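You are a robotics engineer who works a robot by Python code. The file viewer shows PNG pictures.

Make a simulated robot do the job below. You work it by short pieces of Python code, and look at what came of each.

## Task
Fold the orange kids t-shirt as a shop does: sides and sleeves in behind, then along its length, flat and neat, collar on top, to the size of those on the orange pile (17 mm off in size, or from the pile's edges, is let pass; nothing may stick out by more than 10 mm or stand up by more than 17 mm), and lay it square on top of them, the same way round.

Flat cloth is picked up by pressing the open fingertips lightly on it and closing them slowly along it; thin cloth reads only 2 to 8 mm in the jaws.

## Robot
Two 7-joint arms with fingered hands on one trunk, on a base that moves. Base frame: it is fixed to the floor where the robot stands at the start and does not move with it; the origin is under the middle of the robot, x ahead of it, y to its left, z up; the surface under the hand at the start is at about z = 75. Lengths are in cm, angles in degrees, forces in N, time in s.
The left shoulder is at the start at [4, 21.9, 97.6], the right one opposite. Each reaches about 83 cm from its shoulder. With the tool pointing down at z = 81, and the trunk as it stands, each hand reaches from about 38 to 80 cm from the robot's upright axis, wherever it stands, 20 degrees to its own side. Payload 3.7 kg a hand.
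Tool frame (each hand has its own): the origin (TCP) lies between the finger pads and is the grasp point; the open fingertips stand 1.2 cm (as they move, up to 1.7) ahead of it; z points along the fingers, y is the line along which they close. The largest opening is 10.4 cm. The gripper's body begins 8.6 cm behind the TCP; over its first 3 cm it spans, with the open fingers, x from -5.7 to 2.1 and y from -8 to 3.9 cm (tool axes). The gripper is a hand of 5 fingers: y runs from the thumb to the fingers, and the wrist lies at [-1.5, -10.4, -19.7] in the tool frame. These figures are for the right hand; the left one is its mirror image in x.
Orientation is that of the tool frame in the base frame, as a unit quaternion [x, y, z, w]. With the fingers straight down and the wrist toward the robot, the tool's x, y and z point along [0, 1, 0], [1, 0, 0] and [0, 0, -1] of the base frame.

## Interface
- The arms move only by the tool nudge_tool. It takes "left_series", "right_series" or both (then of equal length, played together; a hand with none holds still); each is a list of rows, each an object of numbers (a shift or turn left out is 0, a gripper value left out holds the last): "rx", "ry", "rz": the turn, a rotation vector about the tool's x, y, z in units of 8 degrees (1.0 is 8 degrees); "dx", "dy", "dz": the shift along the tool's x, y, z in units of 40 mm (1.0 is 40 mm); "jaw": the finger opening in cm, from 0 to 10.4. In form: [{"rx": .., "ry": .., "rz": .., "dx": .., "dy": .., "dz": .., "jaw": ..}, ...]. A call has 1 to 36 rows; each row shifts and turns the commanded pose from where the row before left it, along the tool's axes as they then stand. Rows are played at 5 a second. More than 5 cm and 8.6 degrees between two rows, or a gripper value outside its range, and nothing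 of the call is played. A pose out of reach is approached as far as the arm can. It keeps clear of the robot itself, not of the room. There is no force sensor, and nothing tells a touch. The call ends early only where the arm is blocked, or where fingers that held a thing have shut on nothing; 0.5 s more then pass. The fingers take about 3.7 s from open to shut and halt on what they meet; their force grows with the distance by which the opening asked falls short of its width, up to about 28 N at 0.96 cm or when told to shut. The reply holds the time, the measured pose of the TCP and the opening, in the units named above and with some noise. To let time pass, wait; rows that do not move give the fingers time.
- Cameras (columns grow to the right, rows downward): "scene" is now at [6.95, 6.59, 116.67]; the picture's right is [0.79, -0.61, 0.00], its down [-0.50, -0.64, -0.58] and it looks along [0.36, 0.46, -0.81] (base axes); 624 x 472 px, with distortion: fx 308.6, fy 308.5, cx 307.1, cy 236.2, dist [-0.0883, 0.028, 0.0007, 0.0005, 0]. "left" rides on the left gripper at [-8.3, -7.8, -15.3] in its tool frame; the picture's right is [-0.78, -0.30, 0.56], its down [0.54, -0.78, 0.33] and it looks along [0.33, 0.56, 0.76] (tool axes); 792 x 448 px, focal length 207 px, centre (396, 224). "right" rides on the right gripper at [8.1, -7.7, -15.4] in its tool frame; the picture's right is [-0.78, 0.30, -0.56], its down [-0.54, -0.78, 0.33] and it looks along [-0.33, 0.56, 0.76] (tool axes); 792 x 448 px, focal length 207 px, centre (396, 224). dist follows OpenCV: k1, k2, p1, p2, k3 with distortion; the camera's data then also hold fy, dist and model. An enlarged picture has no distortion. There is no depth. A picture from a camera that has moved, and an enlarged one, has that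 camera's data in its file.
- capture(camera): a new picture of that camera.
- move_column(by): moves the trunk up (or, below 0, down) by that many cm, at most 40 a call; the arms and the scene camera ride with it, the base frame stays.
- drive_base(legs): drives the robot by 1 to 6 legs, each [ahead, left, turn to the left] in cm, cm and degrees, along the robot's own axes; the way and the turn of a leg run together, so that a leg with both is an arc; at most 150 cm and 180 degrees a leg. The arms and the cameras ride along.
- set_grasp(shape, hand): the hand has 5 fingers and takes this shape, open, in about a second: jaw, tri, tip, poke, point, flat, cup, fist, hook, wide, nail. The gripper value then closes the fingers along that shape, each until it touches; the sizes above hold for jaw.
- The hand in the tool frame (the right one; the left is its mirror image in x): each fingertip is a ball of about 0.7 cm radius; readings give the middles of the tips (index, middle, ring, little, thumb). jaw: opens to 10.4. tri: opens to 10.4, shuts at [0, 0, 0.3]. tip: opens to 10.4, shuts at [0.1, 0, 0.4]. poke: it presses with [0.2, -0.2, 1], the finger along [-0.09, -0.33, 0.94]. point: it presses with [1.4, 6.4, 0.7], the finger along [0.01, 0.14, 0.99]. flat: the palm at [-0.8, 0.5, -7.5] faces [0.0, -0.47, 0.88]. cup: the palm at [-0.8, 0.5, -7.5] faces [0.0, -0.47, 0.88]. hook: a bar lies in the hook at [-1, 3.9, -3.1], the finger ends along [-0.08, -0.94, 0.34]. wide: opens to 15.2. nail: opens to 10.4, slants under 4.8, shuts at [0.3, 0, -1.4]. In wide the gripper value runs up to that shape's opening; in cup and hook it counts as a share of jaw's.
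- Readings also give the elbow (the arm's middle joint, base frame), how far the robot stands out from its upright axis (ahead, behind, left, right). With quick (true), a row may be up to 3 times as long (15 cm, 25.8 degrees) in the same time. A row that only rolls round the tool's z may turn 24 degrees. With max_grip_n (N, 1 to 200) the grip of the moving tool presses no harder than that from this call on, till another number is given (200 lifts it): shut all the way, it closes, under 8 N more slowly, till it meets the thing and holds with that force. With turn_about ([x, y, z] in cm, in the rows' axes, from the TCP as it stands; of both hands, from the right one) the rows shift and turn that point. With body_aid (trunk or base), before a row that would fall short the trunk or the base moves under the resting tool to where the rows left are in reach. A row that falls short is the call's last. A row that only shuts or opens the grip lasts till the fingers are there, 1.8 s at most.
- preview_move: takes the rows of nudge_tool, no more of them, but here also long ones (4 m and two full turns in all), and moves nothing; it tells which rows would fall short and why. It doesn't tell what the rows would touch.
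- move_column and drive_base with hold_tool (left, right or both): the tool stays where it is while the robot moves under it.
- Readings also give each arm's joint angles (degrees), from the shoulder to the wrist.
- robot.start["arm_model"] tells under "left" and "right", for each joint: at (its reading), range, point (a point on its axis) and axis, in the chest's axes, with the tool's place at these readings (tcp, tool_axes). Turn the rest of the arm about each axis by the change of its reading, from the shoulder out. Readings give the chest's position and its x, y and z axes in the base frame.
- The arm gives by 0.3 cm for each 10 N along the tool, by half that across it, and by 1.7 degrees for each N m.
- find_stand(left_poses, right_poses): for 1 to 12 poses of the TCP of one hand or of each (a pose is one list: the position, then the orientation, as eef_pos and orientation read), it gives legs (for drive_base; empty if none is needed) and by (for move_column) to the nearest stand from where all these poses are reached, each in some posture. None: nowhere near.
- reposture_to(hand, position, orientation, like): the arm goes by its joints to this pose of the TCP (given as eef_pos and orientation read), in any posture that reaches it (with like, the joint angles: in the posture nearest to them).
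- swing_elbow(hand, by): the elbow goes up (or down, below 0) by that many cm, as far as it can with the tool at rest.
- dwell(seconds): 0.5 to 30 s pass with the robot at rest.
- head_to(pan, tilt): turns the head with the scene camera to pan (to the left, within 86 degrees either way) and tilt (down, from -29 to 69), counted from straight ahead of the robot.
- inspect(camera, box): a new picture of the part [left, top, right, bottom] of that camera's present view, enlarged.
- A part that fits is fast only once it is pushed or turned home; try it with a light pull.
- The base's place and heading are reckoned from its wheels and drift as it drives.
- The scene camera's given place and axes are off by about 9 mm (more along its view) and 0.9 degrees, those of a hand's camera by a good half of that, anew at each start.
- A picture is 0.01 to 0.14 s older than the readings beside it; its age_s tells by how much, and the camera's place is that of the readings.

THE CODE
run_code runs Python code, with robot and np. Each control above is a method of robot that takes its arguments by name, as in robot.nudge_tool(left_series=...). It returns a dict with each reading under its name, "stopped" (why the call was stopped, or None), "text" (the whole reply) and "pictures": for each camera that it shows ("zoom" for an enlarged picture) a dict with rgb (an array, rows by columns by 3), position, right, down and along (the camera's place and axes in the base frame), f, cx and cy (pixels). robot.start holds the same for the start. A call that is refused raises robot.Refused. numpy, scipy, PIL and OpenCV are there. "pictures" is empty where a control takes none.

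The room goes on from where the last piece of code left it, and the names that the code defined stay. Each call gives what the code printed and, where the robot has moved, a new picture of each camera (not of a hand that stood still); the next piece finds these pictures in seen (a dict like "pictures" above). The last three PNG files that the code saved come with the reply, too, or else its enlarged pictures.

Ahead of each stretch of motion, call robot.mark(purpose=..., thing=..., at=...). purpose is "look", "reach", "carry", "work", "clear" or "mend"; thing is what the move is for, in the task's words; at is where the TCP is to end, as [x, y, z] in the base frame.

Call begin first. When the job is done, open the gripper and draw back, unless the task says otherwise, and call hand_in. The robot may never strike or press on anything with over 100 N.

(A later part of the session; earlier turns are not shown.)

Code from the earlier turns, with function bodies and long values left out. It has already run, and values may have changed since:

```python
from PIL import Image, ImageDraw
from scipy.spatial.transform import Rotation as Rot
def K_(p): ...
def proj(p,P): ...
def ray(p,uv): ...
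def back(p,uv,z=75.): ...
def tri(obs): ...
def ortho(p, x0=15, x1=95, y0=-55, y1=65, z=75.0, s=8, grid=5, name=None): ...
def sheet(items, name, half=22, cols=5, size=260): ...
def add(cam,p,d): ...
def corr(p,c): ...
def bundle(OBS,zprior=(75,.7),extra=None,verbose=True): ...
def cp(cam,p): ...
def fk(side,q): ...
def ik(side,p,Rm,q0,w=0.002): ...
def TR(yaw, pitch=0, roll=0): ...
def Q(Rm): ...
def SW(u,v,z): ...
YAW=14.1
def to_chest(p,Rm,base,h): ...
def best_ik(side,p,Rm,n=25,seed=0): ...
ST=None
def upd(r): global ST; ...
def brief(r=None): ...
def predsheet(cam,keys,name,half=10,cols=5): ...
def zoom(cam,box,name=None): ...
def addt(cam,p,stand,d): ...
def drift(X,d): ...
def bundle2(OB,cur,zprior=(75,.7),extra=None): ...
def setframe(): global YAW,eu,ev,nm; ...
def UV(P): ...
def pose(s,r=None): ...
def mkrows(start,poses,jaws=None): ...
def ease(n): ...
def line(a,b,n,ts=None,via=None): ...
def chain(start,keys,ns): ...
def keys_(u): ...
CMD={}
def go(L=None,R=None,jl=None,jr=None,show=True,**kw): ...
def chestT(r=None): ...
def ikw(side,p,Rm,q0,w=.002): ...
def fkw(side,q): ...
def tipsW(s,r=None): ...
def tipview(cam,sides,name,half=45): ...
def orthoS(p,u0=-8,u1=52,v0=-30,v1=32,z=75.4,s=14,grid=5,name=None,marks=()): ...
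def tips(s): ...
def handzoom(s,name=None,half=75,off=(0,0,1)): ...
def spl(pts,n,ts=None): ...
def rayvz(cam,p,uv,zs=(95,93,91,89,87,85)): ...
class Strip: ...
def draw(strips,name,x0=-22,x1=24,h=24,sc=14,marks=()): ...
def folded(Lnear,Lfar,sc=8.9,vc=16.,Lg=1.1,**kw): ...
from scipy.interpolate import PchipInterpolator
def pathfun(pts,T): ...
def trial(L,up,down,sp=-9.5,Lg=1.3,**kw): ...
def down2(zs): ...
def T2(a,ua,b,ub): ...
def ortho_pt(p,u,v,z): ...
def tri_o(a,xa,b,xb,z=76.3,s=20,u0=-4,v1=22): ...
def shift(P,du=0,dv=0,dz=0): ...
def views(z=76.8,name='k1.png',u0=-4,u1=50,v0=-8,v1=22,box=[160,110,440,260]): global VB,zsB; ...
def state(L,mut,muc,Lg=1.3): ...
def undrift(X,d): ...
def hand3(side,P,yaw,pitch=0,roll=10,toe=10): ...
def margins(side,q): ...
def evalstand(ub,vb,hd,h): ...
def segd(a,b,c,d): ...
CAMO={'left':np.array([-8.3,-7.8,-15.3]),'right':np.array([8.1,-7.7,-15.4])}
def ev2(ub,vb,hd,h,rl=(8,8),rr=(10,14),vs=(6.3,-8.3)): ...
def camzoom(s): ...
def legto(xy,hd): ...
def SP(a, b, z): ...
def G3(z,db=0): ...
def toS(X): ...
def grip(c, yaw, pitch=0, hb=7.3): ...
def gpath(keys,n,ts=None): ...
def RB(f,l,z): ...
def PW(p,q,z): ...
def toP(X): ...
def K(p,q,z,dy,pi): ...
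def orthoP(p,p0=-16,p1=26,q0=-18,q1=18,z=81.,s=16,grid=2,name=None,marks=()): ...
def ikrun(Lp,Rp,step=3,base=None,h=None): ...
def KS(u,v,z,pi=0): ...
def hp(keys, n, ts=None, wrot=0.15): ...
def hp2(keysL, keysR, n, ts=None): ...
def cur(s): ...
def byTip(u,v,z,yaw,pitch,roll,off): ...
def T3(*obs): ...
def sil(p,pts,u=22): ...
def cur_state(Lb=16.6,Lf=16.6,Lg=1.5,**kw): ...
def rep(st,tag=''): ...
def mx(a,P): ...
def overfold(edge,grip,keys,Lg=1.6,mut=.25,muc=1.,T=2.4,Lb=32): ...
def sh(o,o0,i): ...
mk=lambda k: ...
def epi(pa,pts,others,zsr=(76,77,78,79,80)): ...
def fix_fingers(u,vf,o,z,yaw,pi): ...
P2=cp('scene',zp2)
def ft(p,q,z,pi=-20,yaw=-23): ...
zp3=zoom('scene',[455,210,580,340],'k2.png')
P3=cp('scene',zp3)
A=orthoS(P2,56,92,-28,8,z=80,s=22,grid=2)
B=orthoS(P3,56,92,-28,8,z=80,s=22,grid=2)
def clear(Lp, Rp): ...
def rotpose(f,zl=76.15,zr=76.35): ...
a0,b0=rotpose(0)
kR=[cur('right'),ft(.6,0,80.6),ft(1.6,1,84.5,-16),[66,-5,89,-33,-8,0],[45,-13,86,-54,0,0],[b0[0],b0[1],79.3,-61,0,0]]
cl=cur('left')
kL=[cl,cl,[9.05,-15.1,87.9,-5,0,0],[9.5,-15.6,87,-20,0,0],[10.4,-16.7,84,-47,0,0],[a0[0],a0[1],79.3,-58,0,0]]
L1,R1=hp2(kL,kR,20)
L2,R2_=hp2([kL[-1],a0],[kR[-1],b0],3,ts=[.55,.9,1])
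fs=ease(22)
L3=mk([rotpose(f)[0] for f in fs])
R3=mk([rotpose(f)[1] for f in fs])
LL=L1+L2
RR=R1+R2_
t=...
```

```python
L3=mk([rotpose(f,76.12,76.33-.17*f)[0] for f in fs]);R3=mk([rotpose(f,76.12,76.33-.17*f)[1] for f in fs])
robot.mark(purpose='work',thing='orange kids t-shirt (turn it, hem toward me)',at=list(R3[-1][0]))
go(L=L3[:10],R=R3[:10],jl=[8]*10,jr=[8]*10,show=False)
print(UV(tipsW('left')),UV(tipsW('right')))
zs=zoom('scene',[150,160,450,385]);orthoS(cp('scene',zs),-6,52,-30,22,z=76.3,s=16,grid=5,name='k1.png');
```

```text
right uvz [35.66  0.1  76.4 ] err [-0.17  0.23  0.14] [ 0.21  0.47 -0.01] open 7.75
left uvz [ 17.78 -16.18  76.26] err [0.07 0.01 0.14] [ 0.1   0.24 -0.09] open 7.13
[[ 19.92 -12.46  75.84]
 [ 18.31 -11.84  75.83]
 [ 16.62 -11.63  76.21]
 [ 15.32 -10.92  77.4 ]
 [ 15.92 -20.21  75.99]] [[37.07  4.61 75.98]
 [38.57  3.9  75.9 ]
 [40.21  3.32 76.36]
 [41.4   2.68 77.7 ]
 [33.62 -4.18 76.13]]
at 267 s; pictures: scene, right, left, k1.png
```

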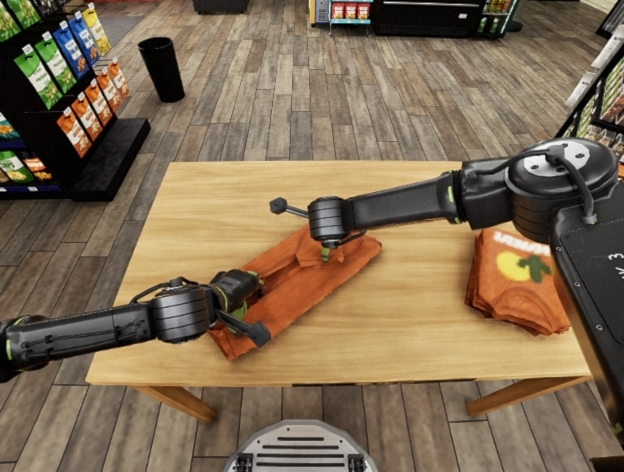

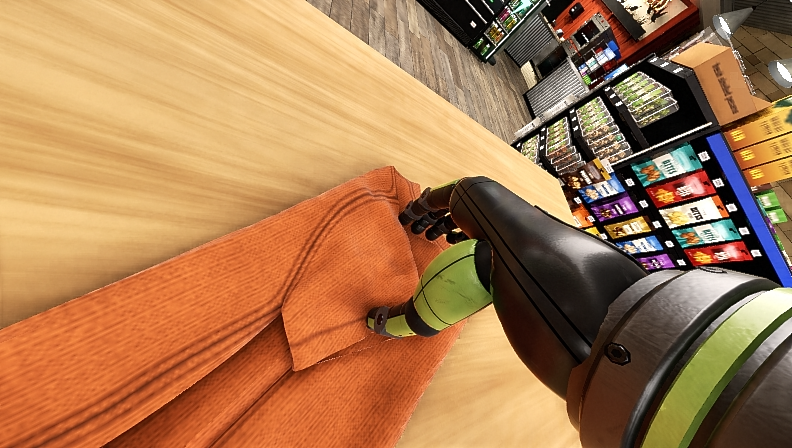

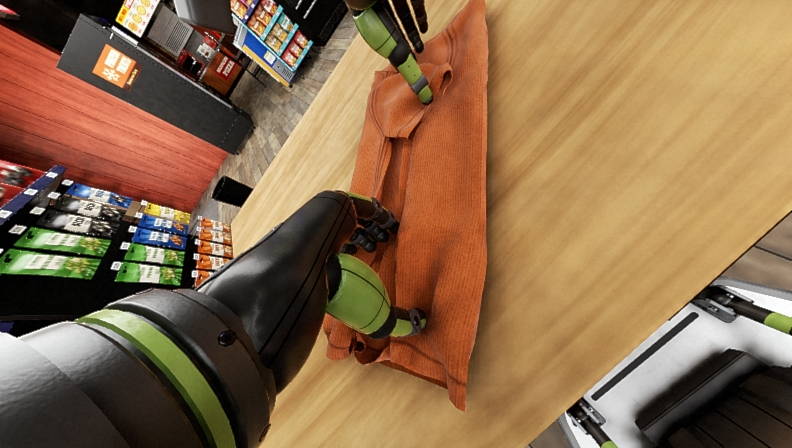

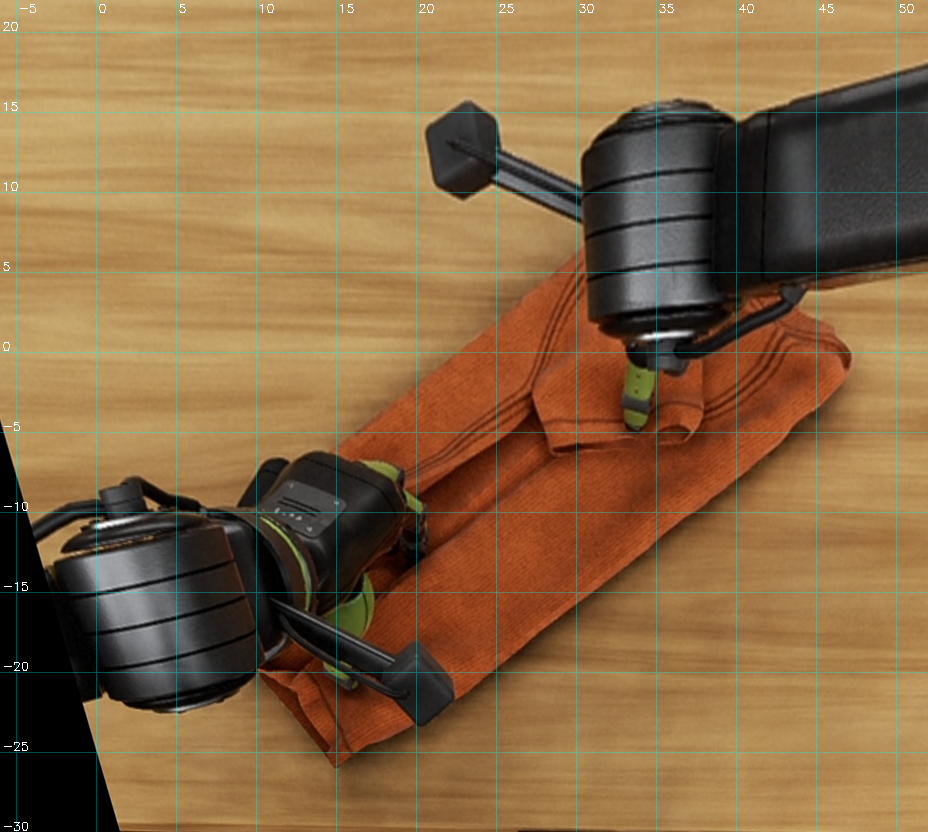

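```python
L3=mk([rotpose(f,76.19,76.33-.17*f)[0] for f in fs])
go(L=L3[10:],R=R3[10:],jl=[8]*12,jr=[8]*12,show=False)
print(UV(tipsW('left')),UV(tipsW('right')))
zs=zoom('scene',[200,160,450,385]);orthoS(cp('scene',zs),6,46,-30,26,z=76.3,s=16,grid=5,name='k1.png');
```

```text
right uvz [26.08  9.59 76.28] err [-0.05  0.16  0.12] [-0.26 -0.   -0.06] open 7.94
left uvz [ 26.47 -14.88  76.35] err [ 0.04 -0.07  0.16] [ 0.    0.   -0.04] open 7.02
[[ 25.13 -10.8   75.95]
 [ 23.64 -11.69  75.98]
 [ 22.31 -12.76  76.35]
 [ 20.93 -13.43  77.54]
 [ 28.24 -18.95  76.06]] [[23.66 13.65 75.89]
 [25.19 14.29 75.81]
 [26.72 15.12 76.29]
 [27.99 15.57 77.63]
 [27.94  5.29 75.97]]
at 270 s; pictures: scene, right, left, k1.png
```

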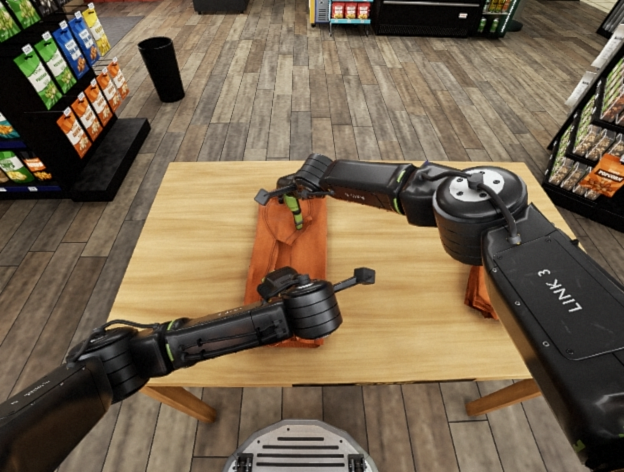

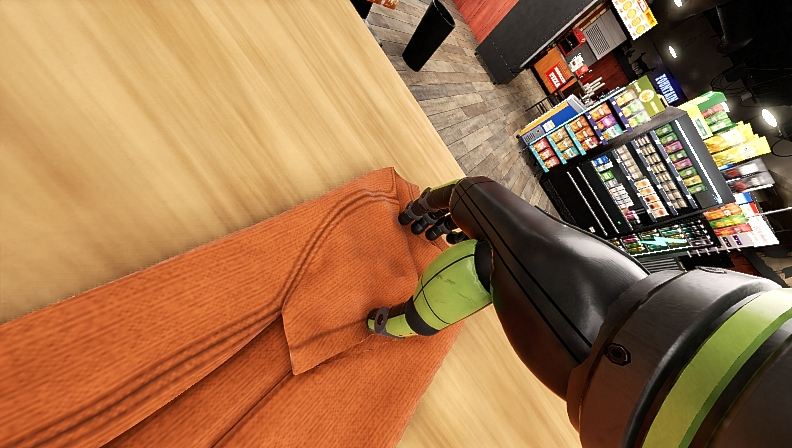

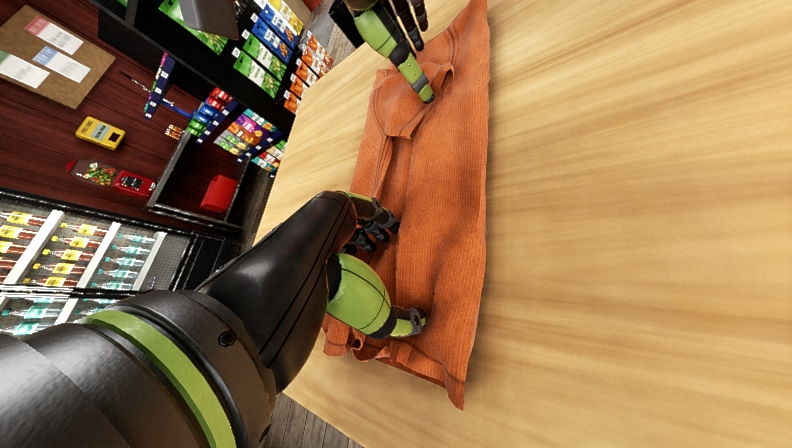

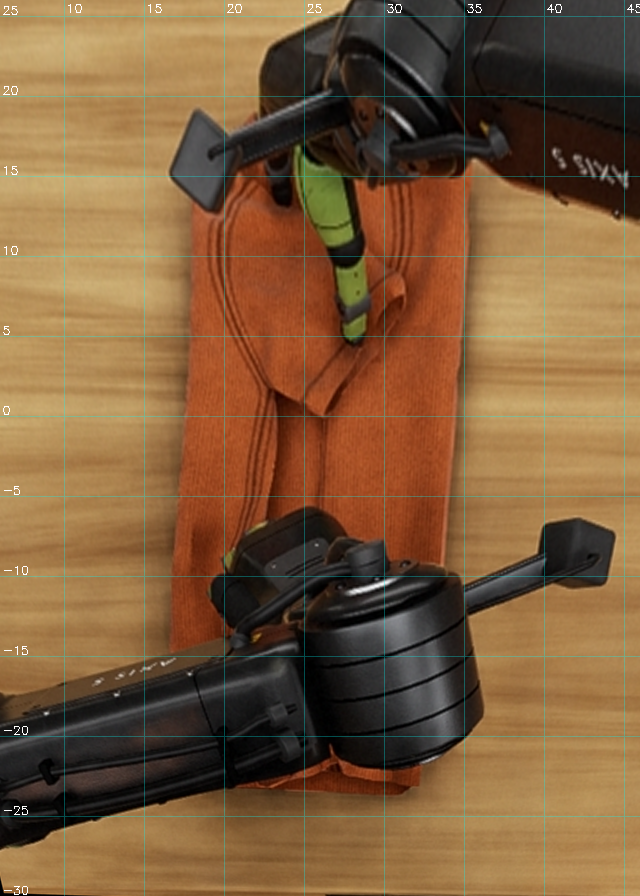

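```python
cl,cr=cur('left'),cur('right')
kL=[cl,[cl[0],cl[1],79.2,27,0,0],[22.5,-16,84,12,0,-1],[15,-20,84.5,-18,-2,-4]]
kR=[cr,[cr[0],cr[1],79.5,24,0,0],[31,2,86,16,0,1],[36.5,-20,84.5,18,-2,4]]
L1,R1=hp2(kL,kR,16)
print(mx(CMD['left'],L1),mx(CMD['right'],R1),clear(L1,R1))
t=robot.preview_move(left_series=mkrows(CMD['left'],L1),right_series=mkrows(CMD['right'],R1))['text'];print(t[:200])
if t.startswith('every row') and max(mx(CMD['left'],L1)[1],mx(CMD['right'],R1)[1])<8.5:
    robot.mark(purpose='reach',thing='orange kids t-shirt (hem corners)',at=list(SW(31,-21.5,76.3)))
    js=[8,8,8,8,7.5,7,6.5,6,5.5]+[5]*7
    go(L=L1,R=R1,jl=js,jr=js,show=False);brief()
    zs=zoom('scene',[200,160,450,385],'k2.png');orthoS(cp('scene',zs),6,46,-30,26,z=76.3,s=16,grid=5,name='k1.png')
```

```text
(np.float64(1.75), np.float64(4.67)) (np.float64(3.32), np.float64(2.59)) [ 9.1 12.8  6.9  8.2]
every row is in reach
left fingertips at the last pose, as now bent (base frame): [[31.2, 35.1, 84.0], [31.2, 36.8, 83.9], [30.9, 38.5, 84.2], [31.3, 40.0, 85.3], [22.6, 36.9, 84.3]]
right fingertips 
right uvz [ 36.32 -20.05  84.51] err [-0.09  0.16  0.01] [ 0.04 -0.28 -0.37] open 5.0
left uvz [ 15.18 -19.99  84.57] err [ 0.05 -0.17  0.07] [-0.15  0.24  0.16] open 5.0
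t 273.3 stopped None base [-4.21, 17.24, 11.2] chest [-4.14, 17.26, 114.44]
left [27.01, 36.12, 84.57] y [ 0.99 -0.1  -0.04] z [-0.05 -0.07 -1.  ] open 5.0 q [59.9, 55.9, -83.8, 141.0, 33.4, -74.5, 72.2] elbow [7.08, 67.39, 105.0]
   tips [[-0.6, 3.22, 0.4], [1.04, 3.13, 0.35], [2.7, 3.29, 0.11], [4.21, 3.52, -1.18], [0.03, -3.39, 0.28]]
right [31.7, 15.5, 84.51] y [ 0.87  0.5  -0.03] z [-0.06  0.04 -1.  ] open 5.0 q [95.0, 41.3, -121.1, 138.2, -147.5, 64.7, -82.1] elbow [32.19, -17.89, 115.62]
   tips [[0.59, 3.19, 0.4], [-1.12, 3.23, 0.41], [-2.68, 3.39, 0.03], [-4.16, 3.44, -1.18], [-0.05, -3.26, 0.31]]
at 273 s; pictures: scene, right, left, k2.png, k1.png
```

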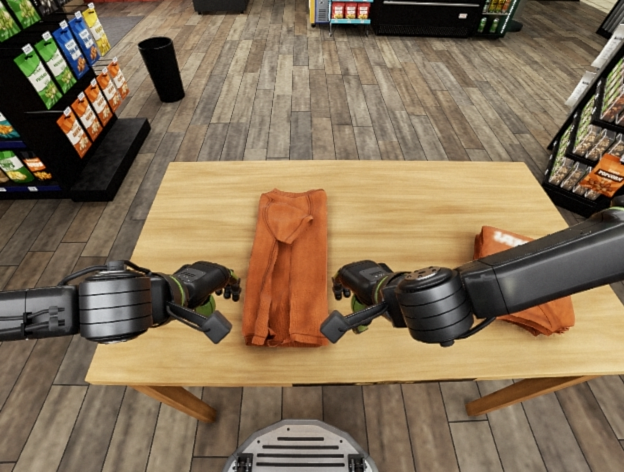

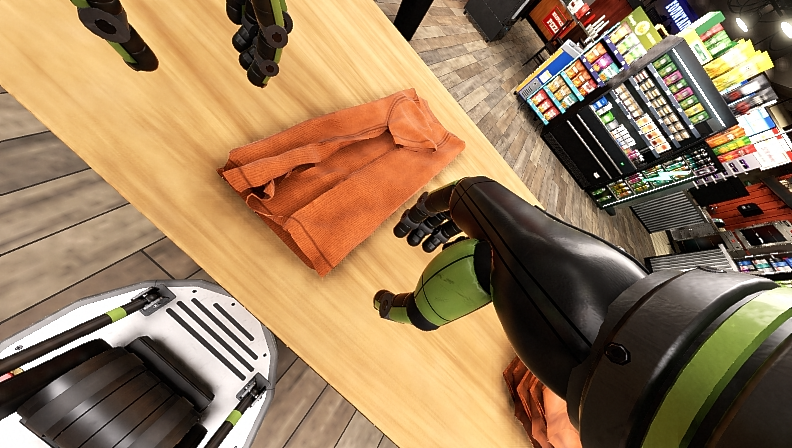

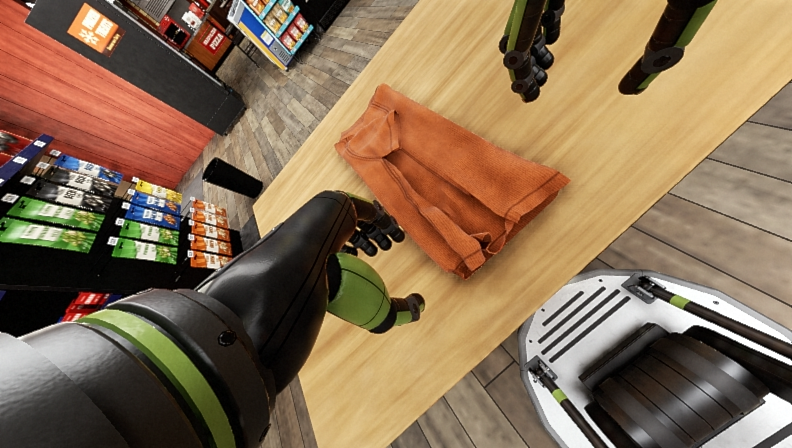

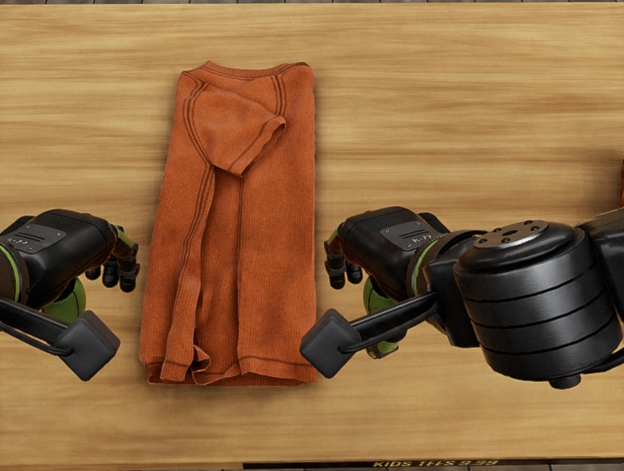

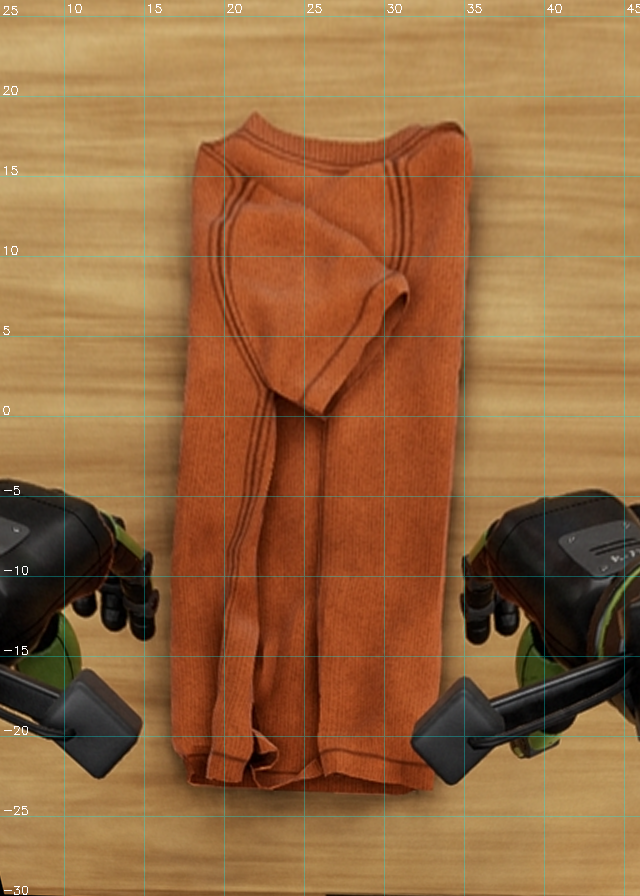

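```python
zr=zoom('right',[205,130,365,285],'k1.png');zl=zoom('left',[425,150,585,290],'k2.png');zs2=zoom('scene',[245,178,340,250],'k3.png')
zsH=zoom('scene',[235,300,340,360])
R_,L_,S_=cp('right',zr),cp('left',zl),cp('scene',zsH)
Image.fromarray(zsH['rgb']).save('k4.png')
```

```text
at 273 s; pictures: k2.png, k3.png, k4.png
```

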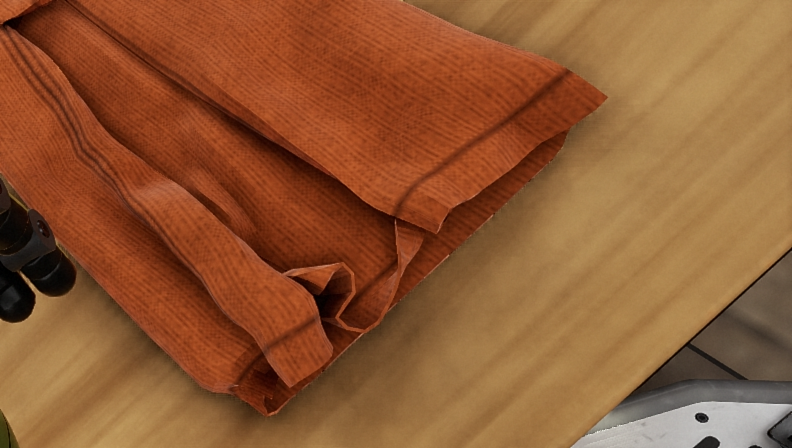

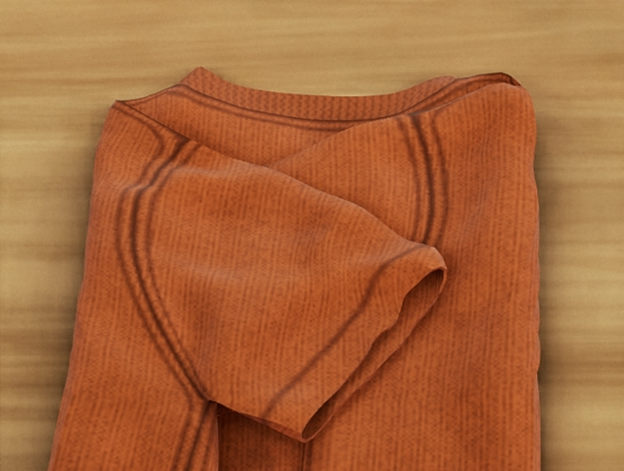

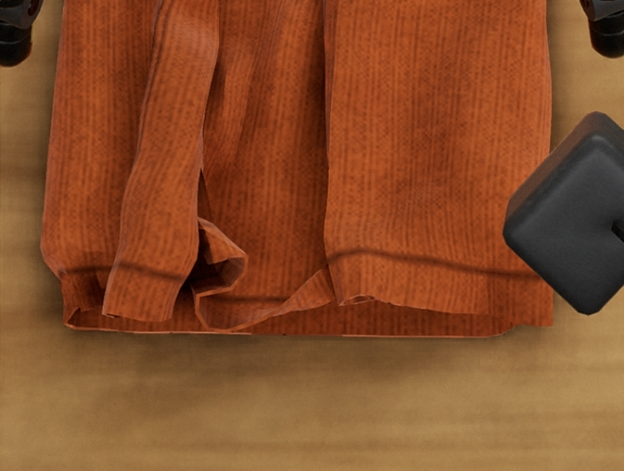

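```python
Image.fromarray(zr['rgb']).save('k1.png')
print('band near',T3((S_,(104,314)),(L_,(290,388))),T3((S_,(171,320)),(L_,(334,360))))
print('left low',T3((S_,(65,324)),(L_,(268,414))))
print('left rim',T3((S_,(42,257)),(L_,(215,391))))
print('flap in',T3((S_,(340,306)),(L_,(438,233))))
print('right corner',T3((S_,(553,325)),(L_,(607,97))))
print('right low',T3((S_,(503,333)),(L_,(564,143))))
print('ruffle',T3((S_,(248,256)),(L_,(343,263))),T3((S_,(222,330)),(L_,(365,330))))
A=orthoS(L_,14,36,-27,-13,z=75.3,s=32,grid=2);B=orthoS(R_,14,36,-27,-13,z=75.3,s=32,grid=2);C=orthoS(S_,14,36,-27,-13,z=75.3,s=32,grid=2)
Image.fromarray(np.vstack([A,B,C])).save('k2.png')
```

```text
band near (array([ 19.25, -23.13,  77.7 ]), np.float64(0.6)) (array([ 21.07, -23.13,  76.54]), np.float64(4.3))
left low (array([ 17.99, -23.08,  76.89]), np.float64(2.7))
left rim (array([ 17.54, -21.95,  79.49]), np.float64(1.2))
flap in (array([ 26.44, -22.89,  77.02]), np.float64(0.1))
right corner (array([ 33.04, -23.62,  76.83]), np.float64(0.5))
right low (array([ 31.54, -23.5 ,  75.88]), np.float64(0.1))
ruffle (array([ 23.61, -21.58,  77.98]), np.float64(0.2)) (array([ 22.61, -22.98,  75.26]), np.float64(1.3))
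at 273 s; pictures: k1.png, k2.png
```

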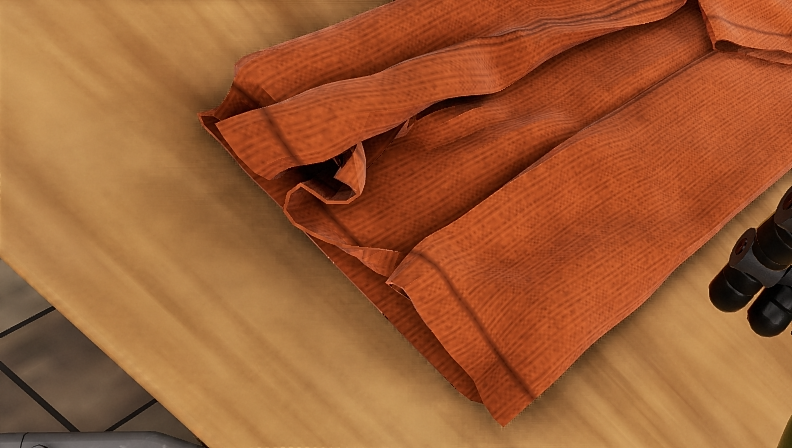

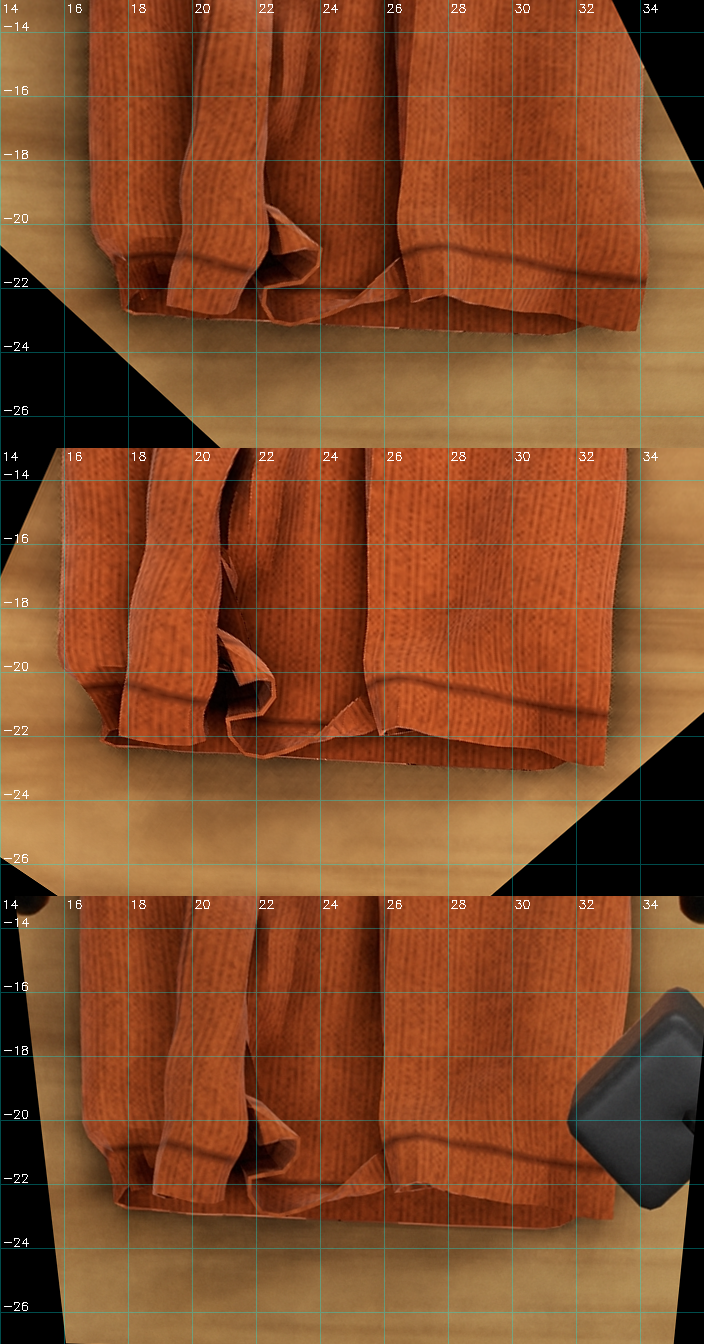

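```python
ims=[]
for Lg,mut in[(2.0,.25),(2.6,.35)]:
  for keys in ([[18.6,6,5],[16,13,10],[12,17,14],[5,13,20],[-4.2,2.8,25]],[[18.6,6,5],[16,13,10],[12,17.5,14],[4,12.5,20],[-5.2,2.8,25]]):
    sn=overfold(23.2,20.1,keys,Lg=Lg,mut=mut,T=3.6,Lb=41.8);X=sn[-1]
    print('   length %.1f, hem short of neck %.1f, neck v %.1f'%(X[:,0].max()+.2-X[0,0],X[-1,0]-X[0,0],-X[0,0]))
    ims.append(draw(sn,None,x0=-22,x1=26,h=20,sc=14))
Image.fromarray(np.vstack([np.hstack(ims[:2]),np.hstack(ims[2:])])).save('k1.png')
```

```text
held rim 8.7 (rel. body 4.9) slide 3.8 | released rim rel. body 4.9, flap 17.9, slide 3.8 loft 2.0
   length 23.4, hem short of neck 6.0, neck v 14.5
held rim 8.4 (rel. body 4.3) slide 4.1 | released rim rel. body 4.3, flap 18.3, slide 4.1 loft 2.0
   length 22.8, hem short of neck 4.9, neck v 14.2
held rim 8.2 (rel. body 5.2) slide 3.0 | released rim rel. body 5.2, flap 17.5, slide 3.0 loft 2.5
   length 23.7, hem short of neck 7.0, neck v 15.3
held rim 7.9 (rel. body 4.6) slide 3.3 | released rim rel. body 4.6, flap 17.9, slide 3.3 loft 2.5
   length 23.1, hem short of neck 5.8, neck v 15.0
at 273 s; pictures: k1.png
```

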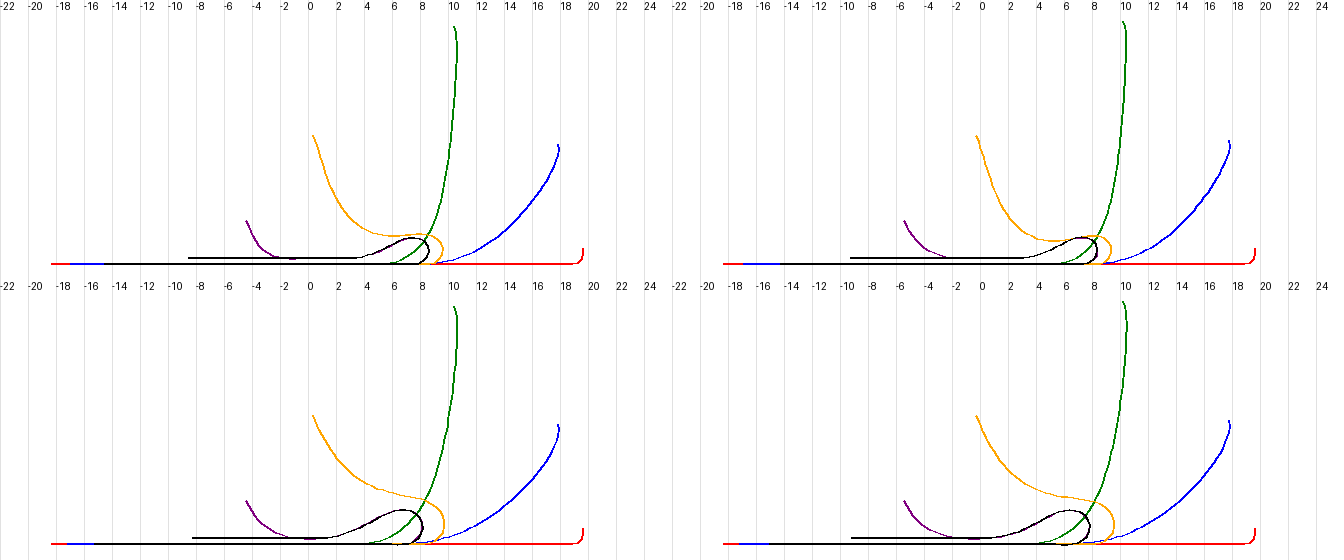

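```python
def grip2(u,v,z,yaw,pitch,hb=5.65,toe=24,roll=9,p0=5):
    Rg=Rot.from_euler('z',YAW+yaw,degrees=True).as_matrix()@Rot.from_euler('y',-pitch,degrees=True).as_matrix();c=SW(u,v,z)
    return (c+Rg@[0,hb,0],Rg@TR(-toe,p0,-roll)),(c+Rg@[0,-hb,0],Rg@TR(toe,p0,roll))
def gp2(keys,n,ts=None):
    k=np.array(keys,float);w=np.array([1,1,1,.2,.2,1,.15,.15,.15])[:k.shape[1]];d=np.r_[0,np.cumsum(np.linalg.norm(np.diff(k*w,axis=0),axis=1))];d/=d[-1]
    G=[grip2(*x) for x in PchipInterpolator(d,k)(np.clip(ease(n) if ts is None else ts,0,1))];return [g[0] for g in G],[g[1] for g in G]
H0=[25.35,-21.5,76.22,-2.5,0]
a=grip2(25.35,-21.5,78.8,-2.5,0)
L1=line(CMD['left'],a[0],6,via=a[0][0]+[0,0,4]);R1=line(CMD['right'],a[1],6,via=a[1][0]+[0,0,4])
L2,R2_=gp2([[25.35,-21.5,78.8,-2.5,0],H0],4,ts=[.4,.75,.93,1])
kH=[H0,[25.4,-20.8,81,-2.5,-10],[25.5,-18.8,88,-2.7,-17],[25.7,-15.5,93,-3,-20],[26.1,-7,89.5,-3,-22],[26.6,3,78.4,-3,-24]]
L3,R3=gp2(kH,22)
print(mx(CMD['left'],L1+L2+L3),mx(CMD['right'],R1+R2_+R3),clear(L1+L2+L3,R1+R2_+R3))
t=robot.preview_move(left_series=mkrows(CMD['left'],L1+L2+L3),right_series=mkrows(CMD['right'],R1+R2_+R3))['text'];print(t[:600])
ikrun(L1+L2+L3,R1+R2_+R3,step=3)
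```

```text
(np.float64(2.94), np.float64(2.8)) (np.float64(2.92), np.float64(2.8)) [ 7.2 12.8 12.8  2.6]
right hand would fall short: row 5, 6, 7, 8 (row 5: joint 5 at its end (1 is at the shoulder); short by 1.1 cm and 1.0 degrees; another posture of the arm reaches the last pose; with body_aid the robot looks for a place from which the rows are in reach)
left fingertips at the last pose, as now bent (base frame): [[53.8, 34.2, 77.3], [54.0, 35.8, 76.8], [54.5, 37.4, 76.6], [55.3, 39.1, 77.2], [47.9, 36.4, 79.1]]
right fingertips at the last pose, as now bent (base frame): [[55.0, 26.9, 77.3], [55.8, 25.5, 76.8], [56.7, 24.2, 76.6], [58.0, 22.9, 77.2], [50.2, 22.9, 79.1]]
[ 54.  52. -87. 140.  23. -70.  74.] [  87.   35. -121.  137. -158.   68.  -76.] 0.01 arms 13.8 cams 7.7
[ 48.  53. -89. 135.  12. -60.  74.] [  53.   41.  -91.  133. -164.   69. -102.] 1.33 arms 11.3 cams 8.1
[ 46.  52. -90. 132.   9. -57.  75.] [  33.   40.  -72.  129. -164.   68. -119.] 2.12 arms 11.3 cams 8.1
[ 51.  52. -89. 133.  20. -59.  73.] [  37.   40.  -76.  131. -163.   71. -114.] 0.0 arms 11.3 cams 8.1
[ 61.  52. -86. 133.  43. -62.  68.] [  46.   39.  -70.  131. -143.   77. -115.] 0.01 arms 11.3 cams 8.1
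[ 71.  50. -80. 129.  65. -67.  61.] [  55.   36.  -63.  127. -125.   84. -117.] 0.01 arms 11.3 cams 8.1
[ 77.  46. -77. 116.  77. -70.  52.] [  62.   33.  -59.  115. -115.   86. -124.] 0.01 arms 11.3 cams 8.1
[ 74.  38. -78.  96.  79. -67.  39.] [  62.   28.  -60.   96. -115.   80. -137.] 0.01 arms 11.3 cams 8.1
[ 72.  31. -78.  79.  81. -63.  28.] [  61.   23.  -61.   79. -114.   74. -148.] 0.01 arms 11.3 cams 8.1
[ 69.  25. -78.  64.  83. -60.  19.] [  61.   18.  -62.   65. -114.   69. -157.] 0.01 arms 11.3 cams 8.1
[ 68.  22. -78.  58.  84. -59.  14.] [  61.   15.  -62.   58. -113.   66. -161.] 0.01 arms 11.3 cams 8.1
at 273 s; pictures: scene
```

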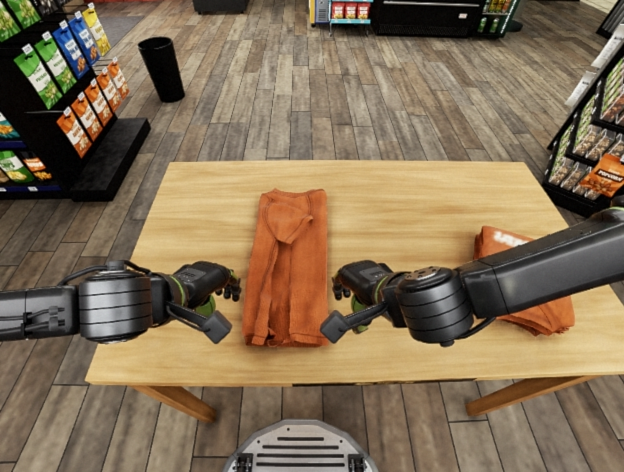

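```python
q=np.array(ST['right_joint angles']);qf=q+[0,0,0,0,180,-2*q[5],180];qf,e=ikw('right',*CMD['right'],qf,.01);print(qf.round(0),e)
def run1(side,P,q,step=4):
    for i,p in enumerate(P):
        q,e=ikw(side,*p,q,.01)
        if i%step==step-1 or i==len(P)-1: print('  ',q.round(0),round(e,2))
    return q
q2=run1('right',R1+R2_+R3,qf)
print('final pinch, lift, lay')
Lx,Rx=gp2([[26.6,3,78.4,-3,-24,5.65,24,9,5],[26.6,5,76.5,-3,0,6.3,6,15,0],[26.6,8,100,-3,10,6.3,6,15,0],[26.6,11,103,-3,25,6.3,6,15,0],[26.6,-8,83,-3,50,6.3,6,15,0]],24)
run1('right',Rx,q2);ql=run1('left',L1+L2+L3,np.array(ST['left_joint angles']),99);run1('left',Lx,ql)
# joint-space swing between the two postures, from a lifted place
A=(SW(46,-10,98),TR(YAW+8,25,6));qa,_=ikw('right',*A,q,.01);qb,_=ikw('right',*A,qa+[0,0,0,0,180,-2*qa[5],180],.01);print(qa.round(0),qb.round(0))
for t in np.linspace(0,1,7): print(UV(fkw('right',qa+(qb-qa)*t)[0]).round(1))
```

```text
[  95.   41. -121.  138.   33.  -64.   97.] 0.0006140759144154244
   [  84.   34. -121.  135.   17.  -67.  106.] 0.0
   [  76.   34. -124.  131.    6.  -64.  108.] 0.0
   [  81.   34. -123.  131.   14.  -60.  106.] 0.0
   [  97.   36. -120.  130.   45.  -50.   96.] 0.01
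   [ 109.   37. -114.  121.   80.  -48.   73.] 0.01
   [ 100.   30. -113.   96.   92.  -45.   51.] 0.01
   [  89.   23. -110.   74.   99.  -44.   33.] 0.01
   [  81.   17. -107.   58.  104.  -45.   22.] 0.0
final pinch, lift, lay
   [  79.   23. -110.   76.   48.  -35.   82.] 0.01
   [  88.   27. -107.   85.   50.  -42.   81.] 0.0
   [ 102.   28. -102.   88.   58.  -48.   75.] 0.0
   [ 90.  33. -98. 101.  10. -52.  97.] 0.01
   [  73.   36. -102.  113.  -23.  -67.  109.] 0.0
   [  57.   36. -111.  115.  -46.  -79.  115.] 0.0
   [ 68.  22. -78.  58.  84. -59.  14.] 0.0
   [ 60.  29. -78.  77.  47. -44.  54.] 0.01
   [ 67.  33. -75.  86.  48. -52.  55.] 0.0
   [ 80.  34. -70.  89.  52. -60.  53.] 0.0
   [ 66.  38. -66. 102.  14. -48.  68.] 0.01
   [ 41.  41. -63. 115. -23. -47.  83.] 0.01
   [ 20.  42. -66. 117. -55. -48.  98.] 0.0
[ 106.   67. -116.  141. -159.   58.  -87.] [ 106.   67. -116.  141.   21.  -58.   93.]
[ 46. -10.  98.]
[ 37.1 -17.4  97.1]
[ 31.6 -20.4 103.2]
[ 31.5 -17.2 109.1]
[ 35.3 -11.7 109.8]
[ 40.7  -8.5 105.1]
[ 46. -10.  98.]
at 273 s; pictures: none, as the robot has not moved
```

```python
def sweep(A,B):
    qa=q.copy()
    for P in line(CMD['right'],A,4,ts=[.25,.5,.75,1]): qa,_=ikw('right',*P,qa,.01)
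    qb,e=ikw('right',*B,qa+[0,0,0,0,180,-2*qa[5],180],.01)
    P=[fkw('right',qa+(qb-qa)*t)[:2] for t in np.linspace(0,1,25)]
    X=np.array([p[0] for p in P]);d=B[0]-A[0];tt=np.clip((X-A[0])@d/max(d@d,1e-6),0,1);dev=np.linalg.norm(X-A[0]-tt[:,None]*d,axis=1).max()
    print(qa.round(0),qb.round(0),'dev %.1f minz %.1f camz %.1f'%(dev,X[:,2].min(),min((p[0]+p[1]@CAMO['right'])[2] for p in P)),clear([CMD['left']]*25,P))
    return qb
for A,B in[((SW(46,-8,96),TR(YAW+18,25,4)),(SW(42,-14,91),TR(YAW+18,8,5))),((SW(46,-4,97),TR(YAW+22,32,4)),(SW(42,-12,92),TR(YAW+20,15,5))),((SW(48,-10,94),TR(YAW+18,15,4)),(SW(44,-14,91),TR(YAW+18,8,5)))]:
    qb=sweep(A,B);print(robot.preview_move(right_series=mkrows(CMD['right'],line(CMD['right'],A,6)))['text'][:100])
```

```text
[ 106.   68. -120.  133. -161.   41.  -95.] [ 107.   58. -123.  137.   35.  -51.   84.] dev 17.8 minz 91.0 camz 98.8 [20.1 12.4 24.  11.4]
every row is in reach
right fingertips at the last pose, as now bent (base frame): [[47.9, 10.9, 97.
[  86.   69.  -99.  125. -164.   33. -102.] [  88.   63. -104.  136.   30.  -51.   76.] dev 18.3 minz 92.0 camz 98.4 [21.  16.6 24.7 13. ]
every row is in reach
right fingertips at the last pose, as now bent (base frame): [[51.5, 11.9, 98.
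[ 112.   69. -124.  132. -142.   40. -109.] [ 108.   62. -124.  136.   37.  -48.   79.] dev 18.1 minz 91.0 camz 98.8 [22.1 15.2 25.9 13. ]
every row is in reach
right fingertips at the last pose, as now bent (base frame): [[46.5, 8.6, 94.5
at 273 s; pictures: scene
```

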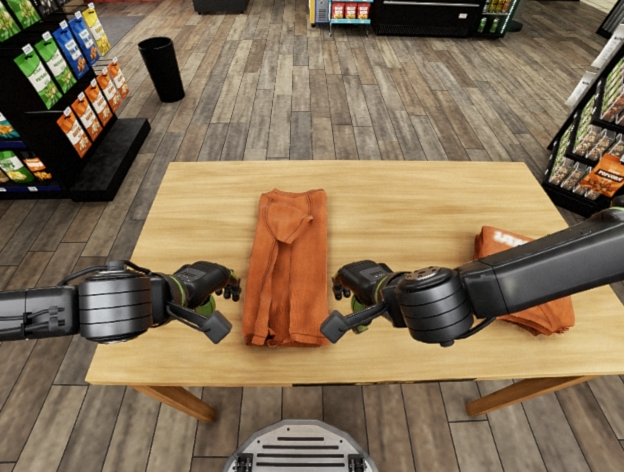

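```python
A=(SW(46,-10,93.5),TR(YAW+18,16,4));B=(SW(42,-14.5,90.5),TR(YAW+18,8,5))
qb=sweep(A,B)
robot.mark(purpose='reach',thing='orange kids t-shirt (hem corner; change of wrist posture on the way)',at=list(B[0]))
go(R=line(CMD['right'],A,7),jr=[4.6]+[4.2]*6,show=False)
try:
    r=upd(robot.reposture_to(hand='right',position=[float(x) for x in B[0]],orientation=[float(x) for x in Q(B[1])],like=[float(x) for x in qb]));print(r['text'][:200])
    CMD.pop('right',None)
except robot.Refused as e: print('REFUSED',e)
brief()
```

```text
[ 108.   66. -123.  133. -148.   43. -102.] [ 105.   58. -122.  137.   34.  -51.   85.] dev 18.1 minz 90.5 camz 98.4 [19.9 11.7 24.  11.1]
right uvz [45.94 -9.99 93.49] err [-0.01  0.06 -0.01] [-0.    0.04  0.14] open 4.05
left uvz [ 15.21 -19.96  84.57] err [ 0.09 -0.2   0.07] [-0.15  0.24  0.16] open 5.0
time: 279.7
left_eef_pos: [27.02, 36.1, 84.56]
left_orientation: [0.742, 0.669, -0.04, 0.01]
left_opening: 5.0
left_shape: jaw
left_fingertips: [[-0.6, 3.22, 0.4], [1.04, 3.13, 0.35], [2.7, 3.29, 0.11
t 279.7 stopped None base [-4.21, 17.24, 11.2] chest [-4.11, 17.22, 114.44]
left [27.02, 36.1, 84.56] y [ 0.99 -0.1  -0.04] z [-0.05 -0.07 -1.  ] open 5.0 q [59.9, 55.9, -83.8, 141.0, 33.4, -74.6, 72.3] elbow [7.12, 67.4, 104.91]
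   tips [[-0.6, 3.22, 0.4], [1.04, 3.13, 0.35], [2.7, 3.29, 0.11], [4.21, 3.52, -1.18], [0.03, -3.39, 0.28]]
right [38.35, 11.23, 90.51] y [0.86 0.5  0.14] z [ 0.07  0.15 -0.99] open 4.05 q [106.4, 58.2, -123.7, 137.5, 33.6, -50.7, 85.7] elbow [26.39, -25.69, 118.6]
   tips [[0.55, 2.81, 0.41], [-1.12, 2.84, 0.41], [-2.69, 2.97, -0.02], [-4.1, 3.13, -1.22], [-0.07, -2.83, 0.41]]
at 280 s; pictures: scene, right
```

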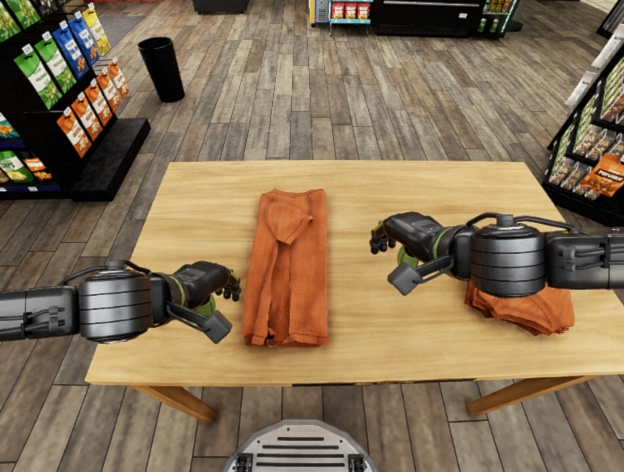

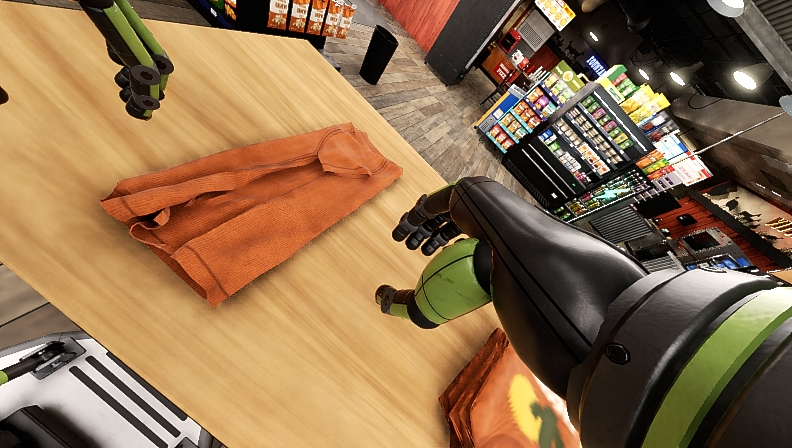

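```python
a=grip2(25.35,-21.5,78.9,-2.5,0)
n=9
L1=line(CMD['left'],a[0],n,via=a[0][0]+[0,0,4]);R1=line(pose('right'),a[1],n,via=SW(33,-21,86))
print(mx(CMD['left'],L1),mx(pose('right'),R1),clear(L1,R1))
t=robot.preview_move(left_series=mkrows(CMD['left'],L1+L2+L3),right_series=mkrows(pose('right'),R1+R2_+R3))['text'];print(t[:300])
if t.startswith('every row'):
    robot.mark(purpose='reach',thing='orange kids t-shirt (hem corners)',at=list(grip2(*H0)[1][0]))
    go(L=L1,R=R1,jl=[4.6]+[4.2]*(n-1),jr=[4.2]*n,show=False)
    zl=handzoom('left','k1.png',half=100);zr=handzoom('right','k2.png',half=100)
    print(UV(tipsW('left')),UV(tipsW('right')))
    A=orthoS(cp('left',zl),14,36,-27,-13,z=75.3,s=32,grid=2);B=orthoS(cp('right',zr),14,36,-27,-13,z=75.3,s=32,grid=2)
    Image.fromarray(np.vstack([A,B])).save('k3.png')
```

```text
(np.float64(1.13), np.float64(1.6)) (np.float64(2.7), np.float64(0.92)) [ 8.1 13.3 13.3  2.6]
every row is in reach
left fingertips at the last pose, as now bent (base frame): [[53.8, 34.2, 77.3], [54.0, 35.8, 76.8], [54.5, 37.4, 76.6], [55.3, 39.1, 77.2], [47.9, 36.3, 79.1]]
right fingertips at the last pose, as now bent (base frame): [[54.7, 26.6, 77.4], [55.5, 25.2, 76.9], [56.5, 23.9, 76
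left uvz [ 19.81 -21.19  78.92] err [ 0.08 -0.09  0.02] [ 0.34 -0.12 -0.06] open 4.19
right uvz [ 31.02 -21.76  78.83] err [-0.01 -0.03 -0.07] [-0.47  0.09  0.17] open 4.05
[[ 21.63 -18.82  78.88]
 [ 20.1  -18.18  78.6 ]
 [ 18.67 -17.41  78.64]
 [ 17.26 -16.6   79.8 ]
 [ 18.52 -23.75  78.35]] [[ 29.45 -19.34  78.73]
 [ 30.97 -18.7   78.49]
 [ 32.44 -18.02  78.68]
 [ 33.88 -17.38  79.67]
 [ 32.02 -24.37  78.19]]
at 282 s; pictures: scene, right, left, k1.png, k2.png, k3.png
```

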